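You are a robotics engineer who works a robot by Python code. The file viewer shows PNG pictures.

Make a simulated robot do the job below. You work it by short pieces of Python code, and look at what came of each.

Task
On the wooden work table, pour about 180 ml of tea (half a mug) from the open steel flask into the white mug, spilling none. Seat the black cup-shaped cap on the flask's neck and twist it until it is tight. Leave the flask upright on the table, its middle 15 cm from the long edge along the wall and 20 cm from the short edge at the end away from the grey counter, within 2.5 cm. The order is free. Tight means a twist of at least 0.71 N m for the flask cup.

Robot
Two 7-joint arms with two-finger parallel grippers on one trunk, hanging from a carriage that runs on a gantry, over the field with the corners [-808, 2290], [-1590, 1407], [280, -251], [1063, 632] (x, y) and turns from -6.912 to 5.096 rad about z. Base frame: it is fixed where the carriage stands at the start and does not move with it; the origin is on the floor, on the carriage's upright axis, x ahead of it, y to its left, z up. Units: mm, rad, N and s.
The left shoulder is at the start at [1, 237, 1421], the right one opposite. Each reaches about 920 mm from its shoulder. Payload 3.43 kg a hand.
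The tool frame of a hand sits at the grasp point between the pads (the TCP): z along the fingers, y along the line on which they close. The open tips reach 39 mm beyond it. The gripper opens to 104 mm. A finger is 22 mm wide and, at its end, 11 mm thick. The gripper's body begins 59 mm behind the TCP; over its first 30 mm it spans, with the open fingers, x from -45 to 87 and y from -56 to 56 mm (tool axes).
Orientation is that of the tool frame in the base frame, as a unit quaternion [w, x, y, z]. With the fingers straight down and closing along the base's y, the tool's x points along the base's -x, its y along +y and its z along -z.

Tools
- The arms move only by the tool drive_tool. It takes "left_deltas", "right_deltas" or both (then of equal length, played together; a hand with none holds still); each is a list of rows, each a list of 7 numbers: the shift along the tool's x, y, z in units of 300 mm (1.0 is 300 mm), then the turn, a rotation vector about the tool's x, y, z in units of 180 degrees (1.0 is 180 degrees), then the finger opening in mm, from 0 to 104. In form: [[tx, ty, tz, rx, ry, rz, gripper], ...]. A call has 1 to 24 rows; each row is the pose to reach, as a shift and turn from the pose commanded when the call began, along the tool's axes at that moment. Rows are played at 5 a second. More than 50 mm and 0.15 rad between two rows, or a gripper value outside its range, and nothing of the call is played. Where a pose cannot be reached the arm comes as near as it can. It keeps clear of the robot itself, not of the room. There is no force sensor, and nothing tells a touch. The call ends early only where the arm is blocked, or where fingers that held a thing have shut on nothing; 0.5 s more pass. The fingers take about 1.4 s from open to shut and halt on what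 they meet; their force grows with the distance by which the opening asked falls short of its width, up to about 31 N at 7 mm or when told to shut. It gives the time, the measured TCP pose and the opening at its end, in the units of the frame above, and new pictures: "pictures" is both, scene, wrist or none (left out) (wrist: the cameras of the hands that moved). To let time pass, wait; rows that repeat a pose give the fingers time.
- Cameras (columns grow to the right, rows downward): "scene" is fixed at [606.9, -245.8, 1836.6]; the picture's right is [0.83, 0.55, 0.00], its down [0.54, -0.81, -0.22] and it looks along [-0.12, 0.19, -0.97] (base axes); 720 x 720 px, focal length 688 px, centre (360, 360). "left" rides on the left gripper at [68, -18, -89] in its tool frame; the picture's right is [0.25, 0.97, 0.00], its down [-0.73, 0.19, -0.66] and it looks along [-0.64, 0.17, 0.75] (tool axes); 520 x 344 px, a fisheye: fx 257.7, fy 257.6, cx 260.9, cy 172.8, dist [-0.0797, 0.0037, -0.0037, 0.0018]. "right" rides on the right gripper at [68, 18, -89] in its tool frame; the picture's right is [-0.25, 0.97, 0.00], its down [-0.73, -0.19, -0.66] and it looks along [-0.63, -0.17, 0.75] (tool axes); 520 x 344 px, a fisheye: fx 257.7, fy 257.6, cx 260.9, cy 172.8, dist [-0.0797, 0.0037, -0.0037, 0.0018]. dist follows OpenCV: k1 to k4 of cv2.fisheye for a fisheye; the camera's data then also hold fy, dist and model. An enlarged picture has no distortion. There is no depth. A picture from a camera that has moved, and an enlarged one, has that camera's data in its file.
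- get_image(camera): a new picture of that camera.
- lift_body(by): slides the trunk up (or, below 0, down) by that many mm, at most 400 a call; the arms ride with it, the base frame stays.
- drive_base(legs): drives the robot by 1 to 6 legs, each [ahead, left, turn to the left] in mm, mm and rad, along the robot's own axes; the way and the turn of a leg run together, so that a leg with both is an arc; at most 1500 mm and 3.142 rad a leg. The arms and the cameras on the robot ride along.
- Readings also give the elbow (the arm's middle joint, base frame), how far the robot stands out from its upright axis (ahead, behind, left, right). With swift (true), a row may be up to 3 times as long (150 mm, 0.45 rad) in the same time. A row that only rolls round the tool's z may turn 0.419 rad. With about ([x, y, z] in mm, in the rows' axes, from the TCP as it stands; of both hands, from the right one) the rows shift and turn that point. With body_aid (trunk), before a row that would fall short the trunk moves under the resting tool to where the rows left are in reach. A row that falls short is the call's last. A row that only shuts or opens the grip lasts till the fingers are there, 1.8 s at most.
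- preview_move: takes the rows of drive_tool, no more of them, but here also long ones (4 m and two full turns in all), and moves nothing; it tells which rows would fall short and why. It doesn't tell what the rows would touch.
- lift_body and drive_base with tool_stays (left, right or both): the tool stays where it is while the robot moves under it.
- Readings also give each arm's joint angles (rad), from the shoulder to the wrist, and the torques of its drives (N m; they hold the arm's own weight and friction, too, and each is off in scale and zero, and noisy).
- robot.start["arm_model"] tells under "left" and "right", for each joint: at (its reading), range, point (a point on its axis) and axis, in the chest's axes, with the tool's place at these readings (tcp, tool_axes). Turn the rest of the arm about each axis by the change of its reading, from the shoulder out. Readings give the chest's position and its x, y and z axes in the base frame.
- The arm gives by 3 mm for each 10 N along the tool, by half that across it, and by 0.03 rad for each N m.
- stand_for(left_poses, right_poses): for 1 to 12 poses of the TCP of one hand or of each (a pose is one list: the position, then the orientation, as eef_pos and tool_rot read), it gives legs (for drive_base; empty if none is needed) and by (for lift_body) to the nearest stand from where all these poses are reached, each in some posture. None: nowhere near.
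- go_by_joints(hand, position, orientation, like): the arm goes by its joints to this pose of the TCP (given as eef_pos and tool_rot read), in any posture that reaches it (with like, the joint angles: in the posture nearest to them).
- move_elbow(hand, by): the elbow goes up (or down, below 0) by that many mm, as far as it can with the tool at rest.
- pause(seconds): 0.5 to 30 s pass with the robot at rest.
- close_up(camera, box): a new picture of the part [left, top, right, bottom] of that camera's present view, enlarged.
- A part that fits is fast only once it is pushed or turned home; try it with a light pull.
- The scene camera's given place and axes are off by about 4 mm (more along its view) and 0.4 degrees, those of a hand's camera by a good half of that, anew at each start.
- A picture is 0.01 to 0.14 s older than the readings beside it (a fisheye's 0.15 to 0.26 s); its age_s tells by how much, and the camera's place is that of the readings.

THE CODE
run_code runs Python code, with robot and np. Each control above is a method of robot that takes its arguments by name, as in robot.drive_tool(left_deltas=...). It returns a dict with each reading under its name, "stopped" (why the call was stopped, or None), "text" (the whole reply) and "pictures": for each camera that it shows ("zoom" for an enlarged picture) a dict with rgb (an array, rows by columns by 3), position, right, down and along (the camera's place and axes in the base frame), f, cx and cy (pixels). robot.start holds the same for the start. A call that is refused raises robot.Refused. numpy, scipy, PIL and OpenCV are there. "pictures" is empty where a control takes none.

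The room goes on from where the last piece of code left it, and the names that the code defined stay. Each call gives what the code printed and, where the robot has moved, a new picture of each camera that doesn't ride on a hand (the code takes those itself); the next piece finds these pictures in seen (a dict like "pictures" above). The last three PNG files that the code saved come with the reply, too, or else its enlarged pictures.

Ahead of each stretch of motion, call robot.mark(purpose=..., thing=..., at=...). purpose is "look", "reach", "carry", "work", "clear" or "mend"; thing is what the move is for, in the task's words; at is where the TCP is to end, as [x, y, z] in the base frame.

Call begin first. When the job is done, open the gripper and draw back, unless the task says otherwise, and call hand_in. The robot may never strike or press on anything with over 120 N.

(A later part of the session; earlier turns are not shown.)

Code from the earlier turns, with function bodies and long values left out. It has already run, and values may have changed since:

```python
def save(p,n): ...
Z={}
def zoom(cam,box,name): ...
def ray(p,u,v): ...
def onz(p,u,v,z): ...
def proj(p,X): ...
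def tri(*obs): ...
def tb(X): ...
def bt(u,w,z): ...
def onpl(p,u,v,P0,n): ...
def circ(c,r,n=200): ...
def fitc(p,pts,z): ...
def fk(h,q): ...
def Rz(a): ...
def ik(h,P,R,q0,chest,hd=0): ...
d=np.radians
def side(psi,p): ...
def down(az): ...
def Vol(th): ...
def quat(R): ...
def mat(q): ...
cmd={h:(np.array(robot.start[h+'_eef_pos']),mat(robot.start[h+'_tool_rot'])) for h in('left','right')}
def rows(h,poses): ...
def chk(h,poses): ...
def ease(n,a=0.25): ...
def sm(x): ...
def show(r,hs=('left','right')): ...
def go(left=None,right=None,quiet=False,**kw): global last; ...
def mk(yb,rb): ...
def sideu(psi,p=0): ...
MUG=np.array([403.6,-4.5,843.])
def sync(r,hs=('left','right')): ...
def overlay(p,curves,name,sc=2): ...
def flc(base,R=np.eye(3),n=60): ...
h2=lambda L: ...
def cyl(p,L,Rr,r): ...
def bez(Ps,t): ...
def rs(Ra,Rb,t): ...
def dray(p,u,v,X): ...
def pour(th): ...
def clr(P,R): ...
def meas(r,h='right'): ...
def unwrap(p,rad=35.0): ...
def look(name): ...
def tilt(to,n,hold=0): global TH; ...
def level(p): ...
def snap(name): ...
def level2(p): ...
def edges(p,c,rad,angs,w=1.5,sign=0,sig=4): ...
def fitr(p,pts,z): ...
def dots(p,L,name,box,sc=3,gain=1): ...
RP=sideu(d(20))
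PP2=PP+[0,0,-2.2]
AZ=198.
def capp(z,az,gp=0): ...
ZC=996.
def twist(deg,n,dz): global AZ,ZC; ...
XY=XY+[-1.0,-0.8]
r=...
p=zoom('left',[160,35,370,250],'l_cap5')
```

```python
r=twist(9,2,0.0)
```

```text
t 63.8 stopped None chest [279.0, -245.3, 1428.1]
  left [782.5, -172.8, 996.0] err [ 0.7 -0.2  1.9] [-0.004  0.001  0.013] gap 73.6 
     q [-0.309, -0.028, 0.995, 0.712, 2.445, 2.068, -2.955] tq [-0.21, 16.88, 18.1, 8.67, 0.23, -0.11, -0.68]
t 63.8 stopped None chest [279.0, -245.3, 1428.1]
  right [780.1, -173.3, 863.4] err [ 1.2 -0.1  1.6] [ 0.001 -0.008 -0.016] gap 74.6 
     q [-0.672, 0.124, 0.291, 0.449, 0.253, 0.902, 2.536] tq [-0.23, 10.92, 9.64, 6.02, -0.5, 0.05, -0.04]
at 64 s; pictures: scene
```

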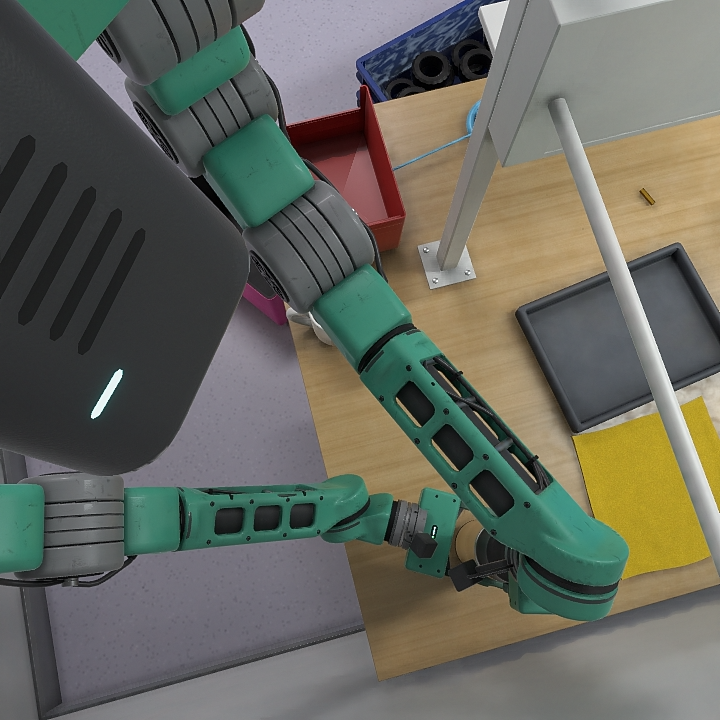

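```python
AX=PP2+RP@[0,0,1]
def hold(psi,gp=0): R=sideu(d(psi));return (AX-R@[0,0,1],R,gp)
rp=[hold(x) for x in (23,27,31,34)]
tx=robot.preview_move(right_deltas=rows('right',rp))['text'];print(tx)
if 'every row' in tx:
    r=go(right=rp);show(r,['left'])
    p=zoom('right',[90,0,340,60],'r_seat2');p=zoom('left',[160,35,370,250],'l_cap5')
```

```text
every row is in reach
t 65.1 stopped None chest [278.6, -245.1, 1428.1]
  right [778.8, -174.3, 863.3] err [-0.2 -0.9  1.5] [ 0.002 -0.001 -0.021] gap 72.5 
     q [-0.539, 0.075, 0.293, 0.52, -0.265, 0.798, 2.981] tq [0.41, 12.22, 10.04, 6.65, -0.06, 0.65, 0.03]
t 65.1 stopped None chest [278.6, -245.1, 1428.1]
  left [782.1, -172.9, 995.2] err [ 0.3 -0.3  1.1] [-0.006  0.     0.022] gap 73.6 
     q [-0.309, -0.024, 0.993, 0.71, 2.447, 2.072, -2.951] tq [0.29, 16.02, 17.57, 9.08, -0.2, -0.44, -0.75]
at 65 s; pictures: scene, r_seat2.png, l_cap5.png
```

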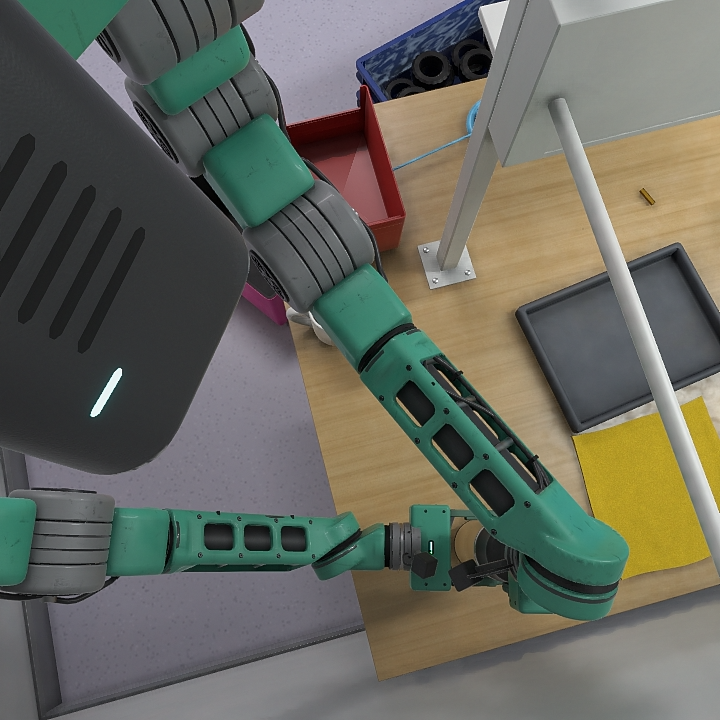

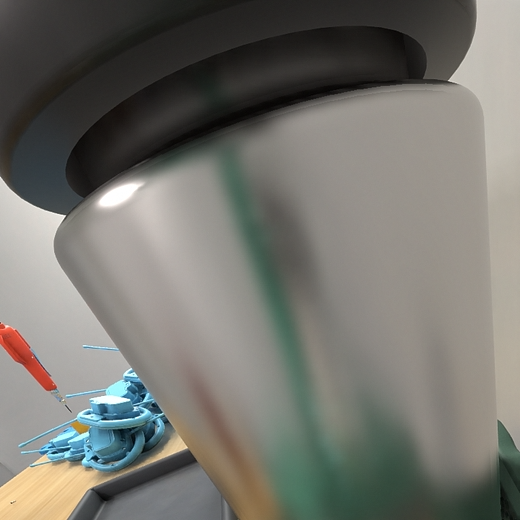

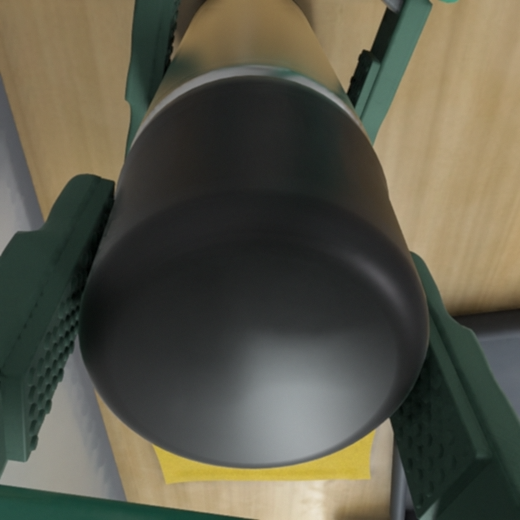

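```python
lp=[capp(ZC,AZ,88)]+[capp(ZC+1.0*t,AZ+60*t,88) for t in ease(5,0.3)]+[capp(ZC+1,AZ+60,0)]
r=go(left=lp);AZ+=60;ZC+=1;show(r,['right'])
r=twist(14,3,3.5)
```

```text
t 69.0 stopped None chest [278.4, -245.3, 1428.1]
  left [780.6, -171.4, 993.4] err [-1.2  1.2 -1.7] [-0.004  0.007  0.002] gap 73.6 
     q [-0.307, 0.007, 0.881, 0.82, 2.416, 2.124, -1.953] tq [0.57, 19.73, 20.8, 11.48, -0.03, -0.49, 0.01]
t 69.0 stopped None chest [278.4, -245.3, 1428.1]
  right [779.8, -172.7, 862.9] err [0.8 0.7 1.1] [ 0.004  0.001 -0.   ] gap 72.5 
     q [-0.527, 0.079, 0.293, 0.515, -0.316, 0.799, 3.021] tq [-1.03, 11.84, 10.9, 6.77, -0.07, 0.62, 0.03]
t 70.1 stopped None chest [278.5, -245.0, 1428.1]
  left [781.8, -170.4, 993.8] err [0.  2.2 2.2] [0.003 0.005 0.031] gap 73.6 
     q [-0.309, 0.01, 0.897, 0.794, 2.417, 2.112, -2.161] tq [-1.07, 17.26, 17.45, 8.86, 0.16, -0.54, -1.1]
t 70.1 stopped None chest [278.5, -245.0, 1428.1]
  right [779.5, -172.8, 862.7] err [0.5 0.6 0.9] [ 0.004 -0.002 -0.026] gap 73.4 
     q [-0.541, 0.077, 0.291, 0.517, -0.251, 0.799, 2.967] tq [-0.48, 12.0, 10.48, 6.66, -0.22, 0.66, -0.09]
at 70 s; pictures: scene
```

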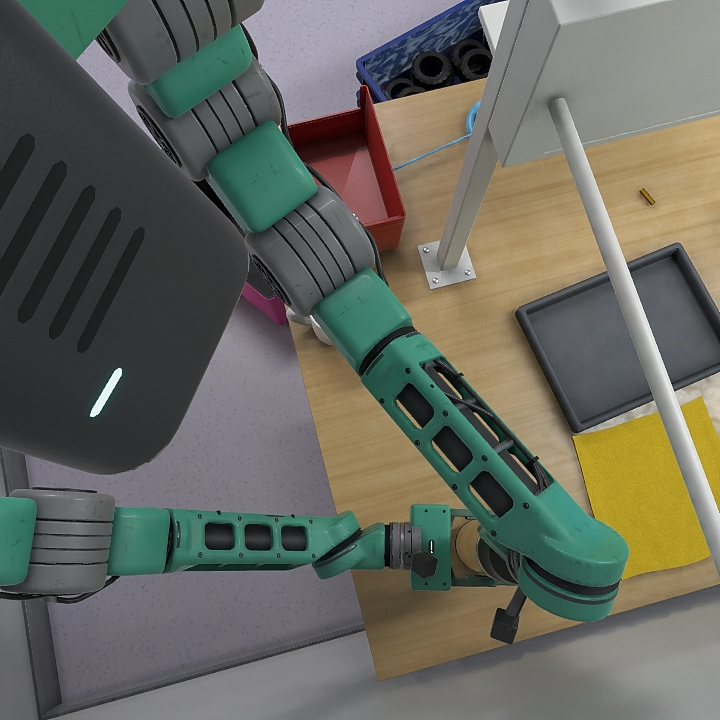

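```python
Pl,Rl=cmd['left'];Pr,Rr=cmd['right']
Le=bt(110,190,1110);Re=Pr-160*sideu(d(25))[:,2]+[0,0,30]
ts=ease(12)
lp=[(Pl,Rl,100)]+[(bez([Pl,Pl+[0,0,85],Pl+[0,0,116],Le],t),Rl,100) for t in ts]
rp=[(Pr,Rr,104)]+[(bez([Pr,Pr-80*sideu(d(29))[:,2],Re],t),sideu(d(34-16*t)),104) for t in ts]
print(np.array([P-Pl for P,_,_ in lp]).round().T);print(np.array([R.T@(AX-P) for P,R,_ in rp]).round().T)
tx=robot.preview_move(left_deltas=rows('left',lp),right_deltas=rows('right',rp))['text'];print(tx)
if 'every row' in tx:
    robot.mark(purpose='clear',thing='steel flask with its cap',at=[float(x) for x in Re])
    r=go(left=lp,right=rp,pictures='wrist');save(r['pictures']['right'],'right9.png')
    p=zoom('right',[190,0,330,220],'r_end')
```

```text
[[  0.  -0.  -0.  -0.  -2.  -5. -11. -21. -34. -52. -72. -86. -91.]
 [  0.  -0.  -0.  -0.  -1.  -3.  -5. -10. -16. -25. -35. -41. -44.]
 [  0.   5.  18.  38.  59.  76.  90. 101. 109. 115. 117. 118. 118.]]
[[ -0.  -0.  -0.  -1.  -2.  -5.  -8. -11. -16. -21. -26. -29. -30.]
 [  0.   0.   1.   1.   1.   0.  -2.  -4.  -8. -12. -16. -19. -20.]
 [  1.   4.  13.  28.  45.  63.  81.  99. 116. 134. 148. 157. 160.]]
every row is in reach
t 74.1 stopped None chest [278.5, -245.1, 1428.6]
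  left [691.1, -216.3, 1109.3] err [-0.1  0.  -0.7] [ 0.     0.    -0.003] gap 99.8 
     q [-0.461, -0.374, 1.375, 0.942, 2.133, 2.532, -2.328] tq [0.51, 14.35, 18.43, 9.35, 0.18, 0.04, 0.0]
  right [633.0, -241.0, 891.6] err [-1.   0.1 -0.2] [-0.003  0.001 -0.002] gap 104.1 
     q [-0.855, -0.616, 0.588, 1.005, 0.581, 0.906, 2.248] tq [0.38, 4.25, 9.24, 8.49, -0.33, 0.53, -0.04]
at 74 s; pictures: scene, right9.png, r_end.png
```

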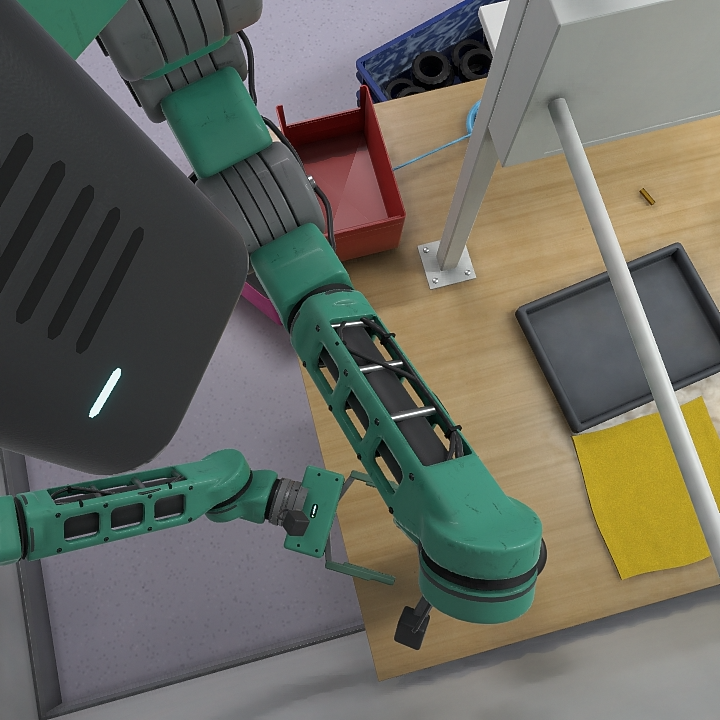

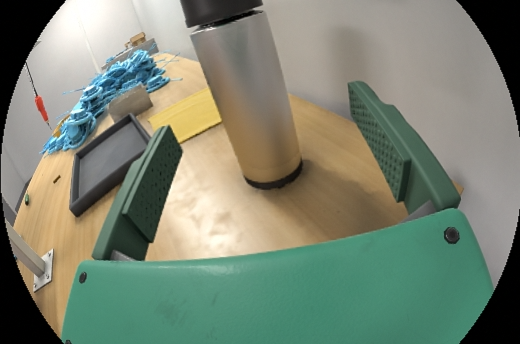

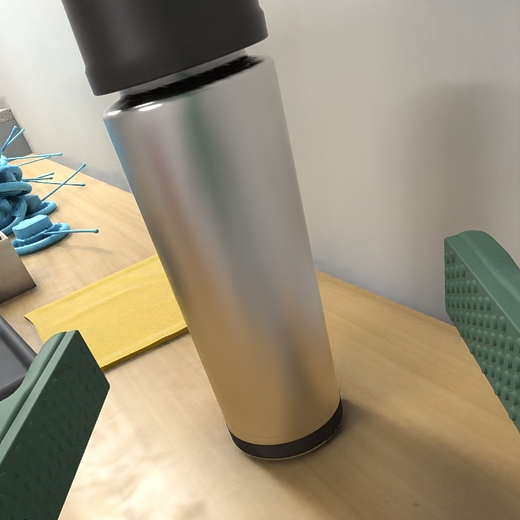

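```python
p=Z['r_end']
c=fitr(p,[(232,438),(250,453),(277,459),(310,452),(333,436),(342,417)],750);print(c,tb([*c[0][:2],750]).round(1))
print('long edge',[tb(onz(p,*q,750)).round(1) for q in [(318,270),(450,324)]])
p=robot.get_image(camera='left')['pictures']['left'];save(p,'left9.png');uv=proj(p,MUG-[0,0,45])[0];print(uv)
b=[int(max(0,uv[0]-40)),int(max(0,uv[1]-40)),int(min(520,uv[0]+40)),int(min(344,uv[1]+40))]
zoom('left',b,'l_mugend');zoom('right',[95,20,185,85],'r_counter');
```

```text
(array([ 779.84, -175.11,   37.05]), np.float64(0.084)) [199.8 151.5 750. ]
long edge [array([369.5,   7.3, 750. ]), array([198.9,   5.8, 750. ])]
[390.05779935 153.89296163]
at 74 s; pictures: left9.png, l_mugend.png, r_counter.png
```

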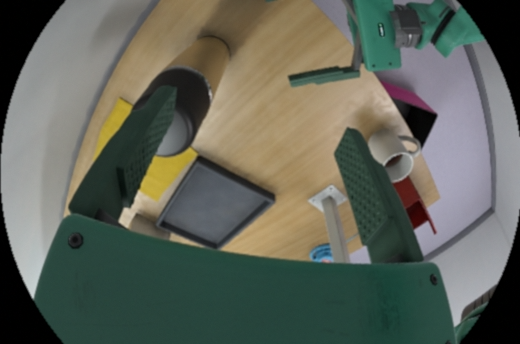

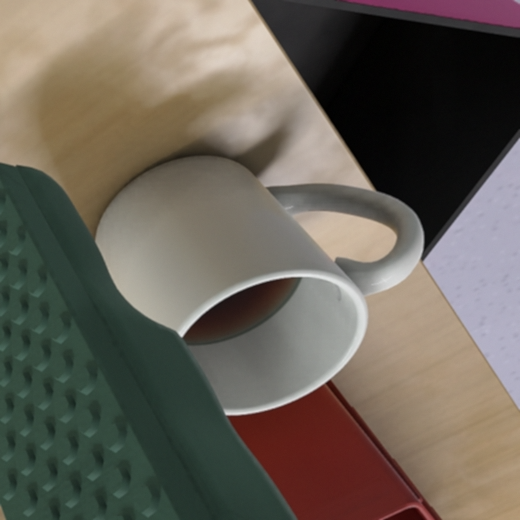

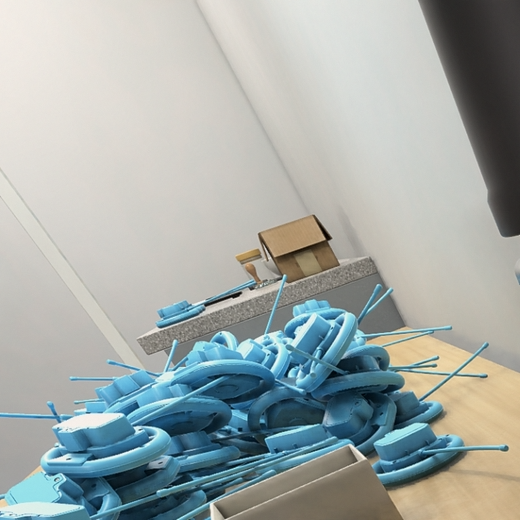

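Request:
hand_in()

```text
Handed in.
```

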